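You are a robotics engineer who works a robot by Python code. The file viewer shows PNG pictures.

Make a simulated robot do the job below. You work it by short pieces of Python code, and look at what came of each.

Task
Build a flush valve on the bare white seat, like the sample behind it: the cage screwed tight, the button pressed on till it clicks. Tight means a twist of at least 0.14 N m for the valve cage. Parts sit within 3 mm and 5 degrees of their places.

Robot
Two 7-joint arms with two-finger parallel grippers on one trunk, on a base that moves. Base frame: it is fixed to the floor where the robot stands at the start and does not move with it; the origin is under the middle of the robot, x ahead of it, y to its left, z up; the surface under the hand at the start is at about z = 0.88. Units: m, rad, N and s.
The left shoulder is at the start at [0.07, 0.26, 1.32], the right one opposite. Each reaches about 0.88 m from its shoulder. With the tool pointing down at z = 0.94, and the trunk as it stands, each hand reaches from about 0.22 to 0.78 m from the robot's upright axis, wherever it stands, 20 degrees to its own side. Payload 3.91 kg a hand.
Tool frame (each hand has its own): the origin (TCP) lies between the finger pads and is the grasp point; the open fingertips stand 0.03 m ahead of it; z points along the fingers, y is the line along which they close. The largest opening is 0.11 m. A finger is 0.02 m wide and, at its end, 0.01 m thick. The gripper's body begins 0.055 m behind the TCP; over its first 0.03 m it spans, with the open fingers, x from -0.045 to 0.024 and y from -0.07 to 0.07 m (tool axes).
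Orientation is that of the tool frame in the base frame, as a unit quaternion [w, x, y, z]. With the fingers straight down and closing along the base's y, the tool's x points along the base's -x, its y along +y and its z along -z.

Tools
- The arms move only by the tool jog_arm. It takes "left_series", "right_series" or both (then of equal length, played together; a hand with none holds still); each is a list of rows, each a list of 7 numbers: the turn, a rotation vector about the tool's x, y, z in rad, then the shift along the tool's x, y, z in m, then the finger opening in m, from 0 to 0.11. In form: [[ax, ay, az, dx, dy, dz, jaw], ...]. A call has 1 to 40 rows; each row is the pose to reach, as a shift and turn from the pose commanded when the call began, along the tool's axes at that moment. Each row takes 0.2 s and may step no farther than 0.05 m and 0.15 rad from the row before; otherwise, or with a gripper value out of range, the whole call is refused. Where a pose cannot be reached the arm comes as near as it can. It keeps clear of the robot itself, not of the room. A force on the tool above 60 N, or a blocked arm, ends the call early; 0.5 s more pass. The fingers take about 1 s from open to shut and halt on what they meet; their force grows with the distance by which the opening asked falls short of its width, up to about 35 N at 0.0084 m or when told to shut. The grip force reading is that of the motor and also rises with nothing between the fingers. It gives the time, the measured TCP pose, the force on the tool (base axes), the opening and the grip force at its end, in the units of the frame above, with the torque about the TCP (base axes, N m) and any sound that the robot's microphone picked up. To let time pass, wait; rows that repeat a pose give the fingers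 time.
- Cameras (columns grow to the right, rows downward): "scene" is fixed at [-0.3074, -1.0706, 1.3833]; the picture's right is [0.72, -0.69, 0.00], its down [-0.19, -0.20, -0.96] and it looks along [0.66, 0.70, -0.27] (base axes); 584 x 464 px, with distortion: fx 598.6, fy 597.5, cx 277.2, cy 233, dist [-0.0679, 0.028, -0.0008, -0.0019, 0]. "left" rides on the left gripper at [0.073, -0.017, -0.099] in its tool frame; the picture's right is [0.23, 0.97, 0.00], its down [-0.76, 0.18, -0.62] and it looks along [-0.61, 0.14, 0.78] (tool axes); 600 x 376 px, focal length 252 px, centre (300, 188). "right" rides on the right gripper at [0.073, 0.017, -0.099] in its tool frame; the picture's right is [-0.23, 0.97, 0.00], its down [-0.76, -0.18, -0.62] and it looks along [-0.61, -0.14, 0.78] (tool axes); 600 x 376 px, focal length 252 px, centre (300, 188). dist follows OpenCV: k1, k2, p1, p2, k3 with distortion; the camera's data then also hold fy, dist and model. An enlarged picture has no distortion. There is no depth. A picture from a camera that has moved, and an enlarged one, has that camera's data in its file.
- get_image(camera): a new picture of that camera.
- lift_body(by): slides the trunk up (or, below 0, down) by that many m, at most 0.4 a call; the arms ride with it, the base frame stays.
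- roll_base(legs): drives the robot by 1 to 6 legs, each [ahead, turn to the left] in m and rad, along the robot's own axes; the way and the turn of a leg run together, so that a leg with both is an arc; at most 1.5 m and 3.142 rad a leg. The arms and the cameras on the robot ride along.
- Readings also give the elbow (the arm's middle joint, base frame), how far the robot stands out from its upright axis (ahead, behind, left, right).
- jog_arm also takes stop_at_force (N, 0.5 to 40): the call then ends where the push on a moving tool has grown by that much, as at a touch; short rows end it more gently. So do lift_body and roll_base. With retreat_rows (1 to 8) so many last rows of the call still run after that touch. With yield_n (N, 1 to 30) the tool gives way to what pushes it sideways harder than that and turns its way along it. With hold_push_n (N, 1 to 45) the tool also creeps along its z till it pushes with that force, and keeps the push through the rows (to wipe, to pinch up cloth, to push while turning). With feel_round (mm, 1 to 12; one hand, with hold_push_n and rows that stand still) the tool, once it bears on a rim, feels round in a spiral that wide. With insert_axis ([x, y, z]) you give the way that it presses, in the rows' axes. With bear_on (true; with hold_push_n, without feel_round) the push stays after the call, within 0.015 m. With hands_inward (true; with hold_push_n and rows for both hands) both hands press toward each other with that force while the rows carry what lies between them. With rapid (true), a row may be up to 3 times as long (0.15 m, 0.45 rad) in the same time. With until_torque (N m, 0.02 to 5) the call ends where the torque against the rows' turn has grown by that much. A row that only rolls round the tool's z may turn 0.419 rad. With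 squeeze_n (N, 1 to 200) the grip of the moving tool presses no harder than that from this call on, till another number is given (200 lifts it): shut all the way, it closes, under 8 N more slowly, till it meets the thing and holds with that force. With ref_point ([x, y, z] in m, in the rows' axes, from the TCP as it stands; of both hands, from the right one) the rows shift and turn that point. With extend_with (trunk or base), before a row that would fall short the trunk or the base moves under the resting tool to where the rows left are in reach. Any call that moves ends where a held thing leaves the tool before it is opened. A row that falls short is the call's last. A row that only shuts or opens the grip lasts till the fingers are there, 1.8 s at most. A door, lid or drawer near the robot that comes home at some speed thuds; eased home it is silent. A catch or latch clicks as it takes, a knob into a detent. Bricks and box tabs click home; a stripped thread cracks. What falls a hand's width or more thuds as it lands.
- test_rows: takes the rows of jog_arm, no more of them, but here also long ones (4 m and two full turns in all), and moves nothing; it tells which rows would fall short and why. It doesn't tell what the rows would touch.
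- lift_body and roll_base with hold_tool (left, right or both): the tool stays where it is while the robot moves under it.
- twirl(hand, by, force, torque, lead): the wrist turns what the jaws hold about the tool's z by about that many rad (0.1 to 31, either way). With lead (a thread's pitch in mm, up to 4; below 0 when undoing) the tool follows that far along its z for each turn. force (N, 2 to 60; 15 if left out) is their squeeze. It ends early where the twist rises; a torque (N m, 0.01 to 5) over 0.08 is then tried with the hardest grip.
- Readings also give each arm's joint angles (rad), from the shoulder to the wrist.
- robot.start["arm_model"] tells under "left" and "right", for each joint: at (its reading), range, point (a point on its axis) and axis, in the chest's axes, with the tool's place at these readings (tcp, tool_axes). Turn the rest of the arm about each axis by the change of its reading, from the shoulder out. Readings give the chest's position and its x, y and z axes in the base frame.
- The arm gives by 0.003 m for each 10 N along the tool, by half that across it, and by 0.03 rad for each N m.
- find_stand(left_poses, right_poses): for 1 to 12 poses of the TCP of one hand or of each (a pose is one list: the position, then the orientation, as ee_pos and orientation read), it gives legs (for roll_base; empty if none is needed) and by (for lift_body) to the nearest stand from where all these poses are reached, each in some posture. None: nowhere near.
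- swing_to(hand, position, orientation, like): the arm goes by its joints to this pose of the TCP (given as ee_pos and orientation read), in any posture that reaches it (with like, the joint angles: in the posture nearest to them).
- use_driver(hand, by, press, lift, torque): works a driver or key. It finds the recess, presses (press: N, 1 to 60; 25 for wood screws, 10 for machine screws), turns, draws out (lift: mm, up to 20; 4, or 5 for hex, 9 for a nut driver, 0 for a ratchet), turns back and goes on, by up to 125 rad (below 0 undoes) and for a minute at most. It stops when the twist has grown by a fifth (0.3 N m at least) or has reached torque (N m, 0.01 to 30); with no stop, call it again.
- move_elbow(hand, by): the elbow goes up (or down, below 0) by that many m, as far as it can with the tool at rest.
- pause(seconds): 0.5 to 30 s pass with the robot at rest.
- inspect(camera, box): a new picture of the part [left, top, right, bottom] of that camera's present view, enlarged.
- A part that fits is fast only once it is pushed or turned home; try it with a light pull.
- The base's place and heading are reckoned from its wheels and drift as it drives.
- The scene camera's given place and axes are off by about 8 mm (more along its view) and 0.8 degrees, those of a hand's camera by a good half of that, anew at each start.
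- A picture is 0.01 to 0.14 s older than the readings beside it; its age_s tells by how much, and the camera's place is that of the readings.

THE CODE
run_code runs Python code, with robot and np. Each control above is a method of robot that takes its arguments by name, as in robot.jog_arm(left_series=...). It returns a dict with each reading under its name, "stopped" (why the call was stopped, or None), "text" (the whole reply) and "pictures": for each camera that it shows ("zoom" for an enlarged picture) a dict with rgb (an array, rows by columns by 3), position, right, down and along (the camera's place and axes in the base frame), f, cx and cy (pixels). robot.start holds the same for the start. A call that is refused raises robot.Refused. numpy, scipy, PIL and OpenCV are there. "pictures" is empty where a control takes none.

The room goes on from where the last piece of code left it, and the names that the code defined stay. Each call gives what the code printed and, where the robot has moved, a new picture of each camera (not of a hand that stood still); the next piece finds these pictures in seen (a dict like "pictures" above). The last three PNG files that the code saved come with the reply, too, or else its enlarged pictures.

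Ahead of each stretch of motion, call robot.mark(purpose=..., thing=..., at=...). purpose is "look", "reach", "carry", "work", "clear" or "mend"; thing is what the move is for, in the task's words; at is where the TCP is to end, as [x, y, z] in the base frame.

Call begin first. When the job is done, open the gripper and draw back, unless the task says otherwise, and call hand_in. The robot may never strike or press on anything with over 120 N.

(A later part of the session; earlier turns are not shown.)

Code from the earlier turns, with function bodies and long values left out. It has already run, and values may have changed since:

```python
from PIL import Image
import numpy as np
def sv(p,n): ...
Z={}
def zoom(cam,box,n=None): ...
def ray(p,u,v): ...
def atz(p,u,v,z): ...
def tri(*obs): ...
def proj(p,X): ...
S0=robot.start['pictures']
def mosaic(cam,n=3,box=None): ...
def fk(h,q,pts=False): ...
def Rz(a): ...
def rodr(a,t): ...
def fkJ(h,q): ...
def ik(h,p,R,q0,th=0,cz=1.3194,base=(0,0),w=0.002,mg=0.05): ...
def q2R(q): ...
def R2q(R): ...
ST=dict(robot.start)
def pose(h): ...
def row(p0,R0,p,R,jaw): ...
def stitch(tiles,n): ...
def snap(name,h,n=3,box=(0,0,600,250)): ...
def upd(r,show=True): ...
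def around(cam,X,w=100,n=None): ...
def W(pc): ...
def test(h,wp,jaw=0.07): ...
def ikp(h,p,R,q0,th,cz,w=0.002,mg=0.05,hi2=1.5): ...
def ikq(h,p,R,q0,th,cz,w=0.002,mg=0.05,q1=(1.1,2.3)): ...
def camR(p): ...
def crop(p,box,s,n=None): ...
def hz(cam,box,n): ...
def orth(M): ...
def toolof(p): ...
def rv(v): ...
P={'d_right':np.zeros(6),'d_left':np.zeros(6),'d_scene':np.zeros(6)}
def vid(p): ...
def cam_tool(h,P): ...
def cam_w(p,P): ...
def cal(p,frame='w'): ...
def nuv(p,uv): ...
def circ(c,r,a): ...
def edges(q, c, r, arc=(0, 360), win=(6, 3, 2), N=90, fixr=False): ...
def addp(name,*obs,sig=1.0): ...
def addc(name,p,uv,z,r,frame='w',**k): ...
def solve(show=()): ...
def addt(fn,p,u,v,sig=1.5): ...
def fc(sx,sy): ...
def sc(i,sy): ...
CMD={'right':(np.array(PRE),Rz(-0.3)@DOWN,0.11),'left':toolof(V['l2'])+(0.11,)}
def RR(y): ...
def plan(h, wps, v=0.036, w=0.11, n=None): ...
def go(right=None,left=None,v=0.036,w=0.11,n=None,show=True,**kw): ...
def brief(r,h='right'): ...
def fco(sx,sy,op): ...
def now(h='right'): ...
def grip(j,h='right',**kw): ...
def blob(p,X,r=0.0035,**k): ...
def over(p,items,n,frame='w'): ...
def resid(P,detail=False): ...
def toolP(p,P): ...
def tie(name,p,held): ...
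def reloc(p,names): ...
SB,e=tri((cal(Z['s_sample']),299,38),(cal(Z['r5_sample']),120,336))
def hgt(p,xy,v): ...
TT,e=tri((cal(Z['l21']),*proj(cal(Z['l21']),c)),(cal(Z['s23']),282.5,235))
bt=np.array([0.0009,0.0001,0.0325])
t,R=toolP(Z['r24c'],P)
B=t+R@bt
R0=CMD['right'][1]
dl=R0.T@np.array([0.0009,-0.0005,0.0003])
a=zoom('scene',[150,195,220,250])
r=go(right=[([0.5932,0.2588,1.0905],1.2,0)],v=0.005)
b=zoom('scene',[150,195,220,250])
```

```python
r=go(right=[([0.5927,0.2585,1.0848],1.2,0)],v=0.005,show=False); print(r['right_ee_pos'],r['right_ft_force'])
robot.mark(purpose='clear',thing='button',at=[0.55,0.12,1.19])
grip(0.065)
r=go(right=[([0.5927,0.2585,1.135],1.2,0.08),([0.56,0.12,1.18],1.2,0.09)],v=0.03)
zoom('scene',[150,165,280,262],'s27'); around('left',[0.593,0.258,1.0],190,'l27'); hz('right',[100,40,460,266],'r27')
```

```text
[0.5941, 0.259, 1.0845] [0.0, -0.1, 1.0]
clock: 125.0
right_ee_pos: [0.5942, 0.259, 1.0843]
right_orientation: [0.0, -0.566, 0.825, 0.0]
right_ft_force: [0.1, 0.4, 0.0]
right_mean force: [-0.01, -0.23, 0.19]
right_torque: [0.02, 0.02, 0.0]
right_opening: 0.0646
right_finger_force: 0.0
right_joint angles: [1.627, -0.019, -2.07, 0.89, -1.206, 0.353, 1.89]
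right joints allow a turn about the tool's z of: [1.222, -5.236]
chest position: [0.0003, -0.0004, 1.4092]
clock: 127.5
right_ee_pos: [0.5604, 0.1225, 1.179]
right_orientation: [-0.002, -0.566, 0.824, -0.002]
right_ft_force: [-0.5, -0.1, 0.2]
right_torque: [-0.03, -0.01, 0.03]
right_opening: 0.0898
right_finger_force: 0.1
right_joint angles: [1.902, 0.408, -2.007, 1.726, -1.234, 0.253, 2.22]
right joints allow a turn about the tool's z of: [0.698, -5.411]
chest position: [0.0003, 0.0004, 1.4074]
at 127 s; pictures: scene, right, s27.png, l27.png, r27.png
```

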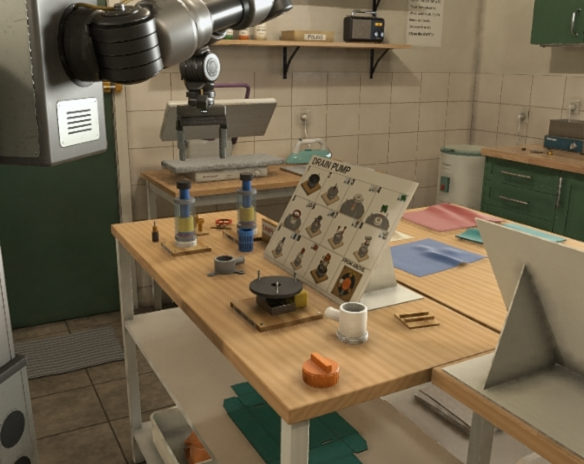

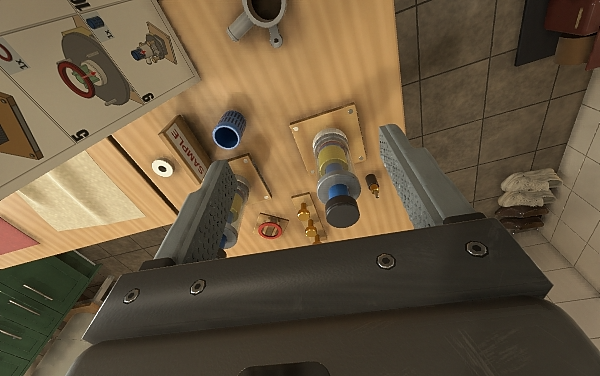

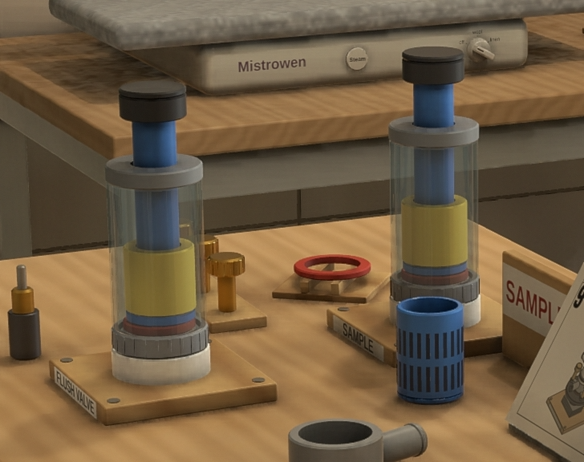

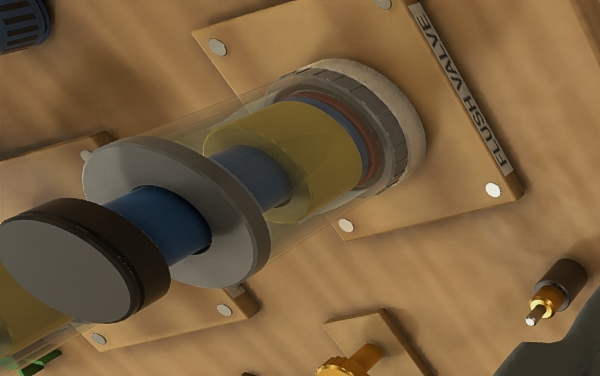

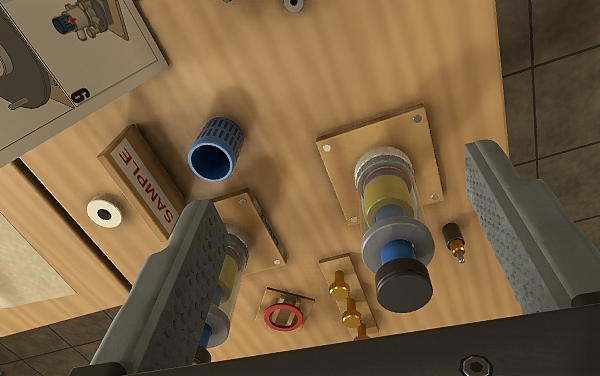

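```python
print('built button top',tri((cal(Z['s27']),152,86),(cal(Z['r27']),404,292)),'sample',SB)
print('built: button, cage, float',[hgt(Z['s27'],P['pin'][:2],v) for v in (86,163,244)])
print('sample: button, cage, float',[hgt(Z['s27'],SB[:2],v) for v in (52,123,201)])
s=robot.get_image(camera='scene')['pictures']['scene']['rgb']
Image.fromarray(np.hstack([S0['scene']['rgb'][140:420,110:584],s[140:420,110:584]])).resize((1896,560),Image.LANCZOS).save('m.png')
```

```text
built button top (array([0.5916, 0.2543, 1.0705]), [0.0013, 0.0013]) sample [0.7914 0.233  1.0705]
built: button, cage, float [1.07, 1.023, 0.9725]
sample: button, cage, float [1.071, 1.0245, 0.973]
at 127 s; pictures: m.png
```

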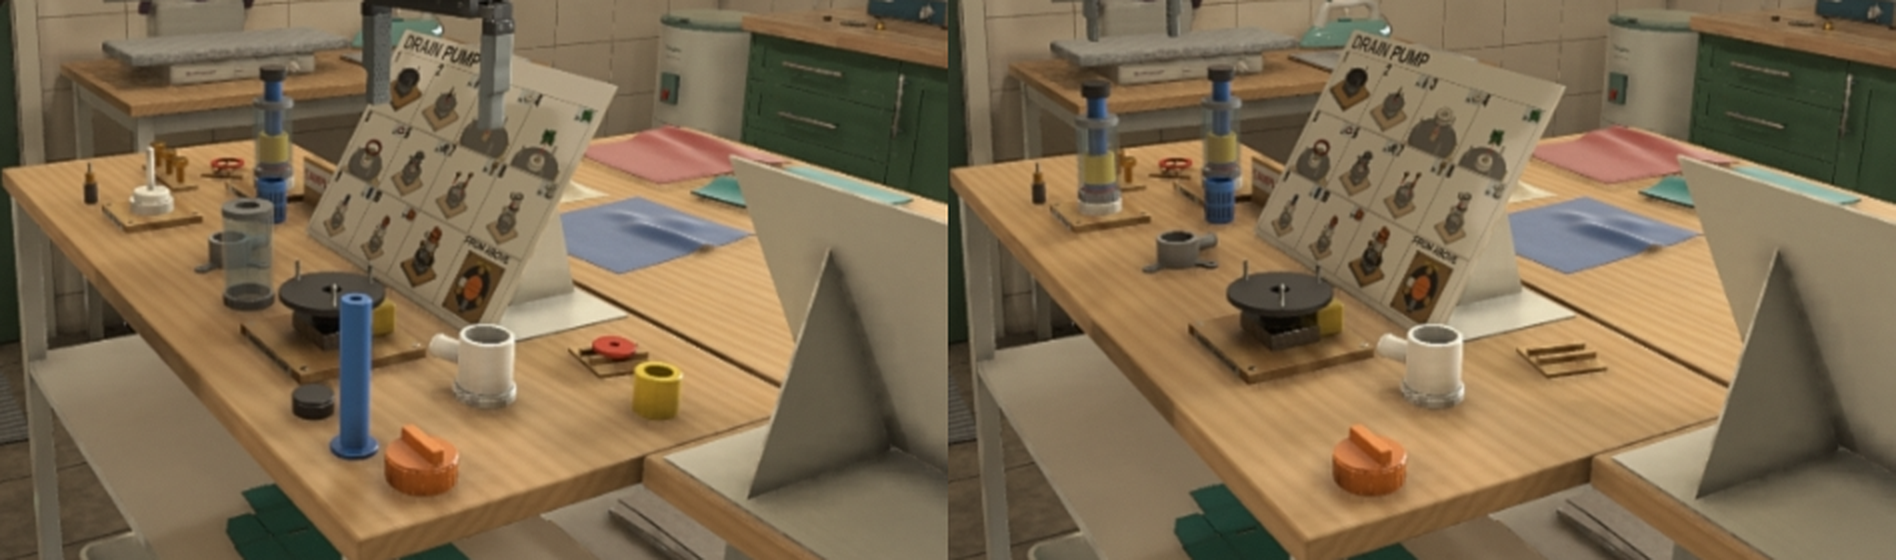

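Request:
hand_in()

```text
Handed in.
```

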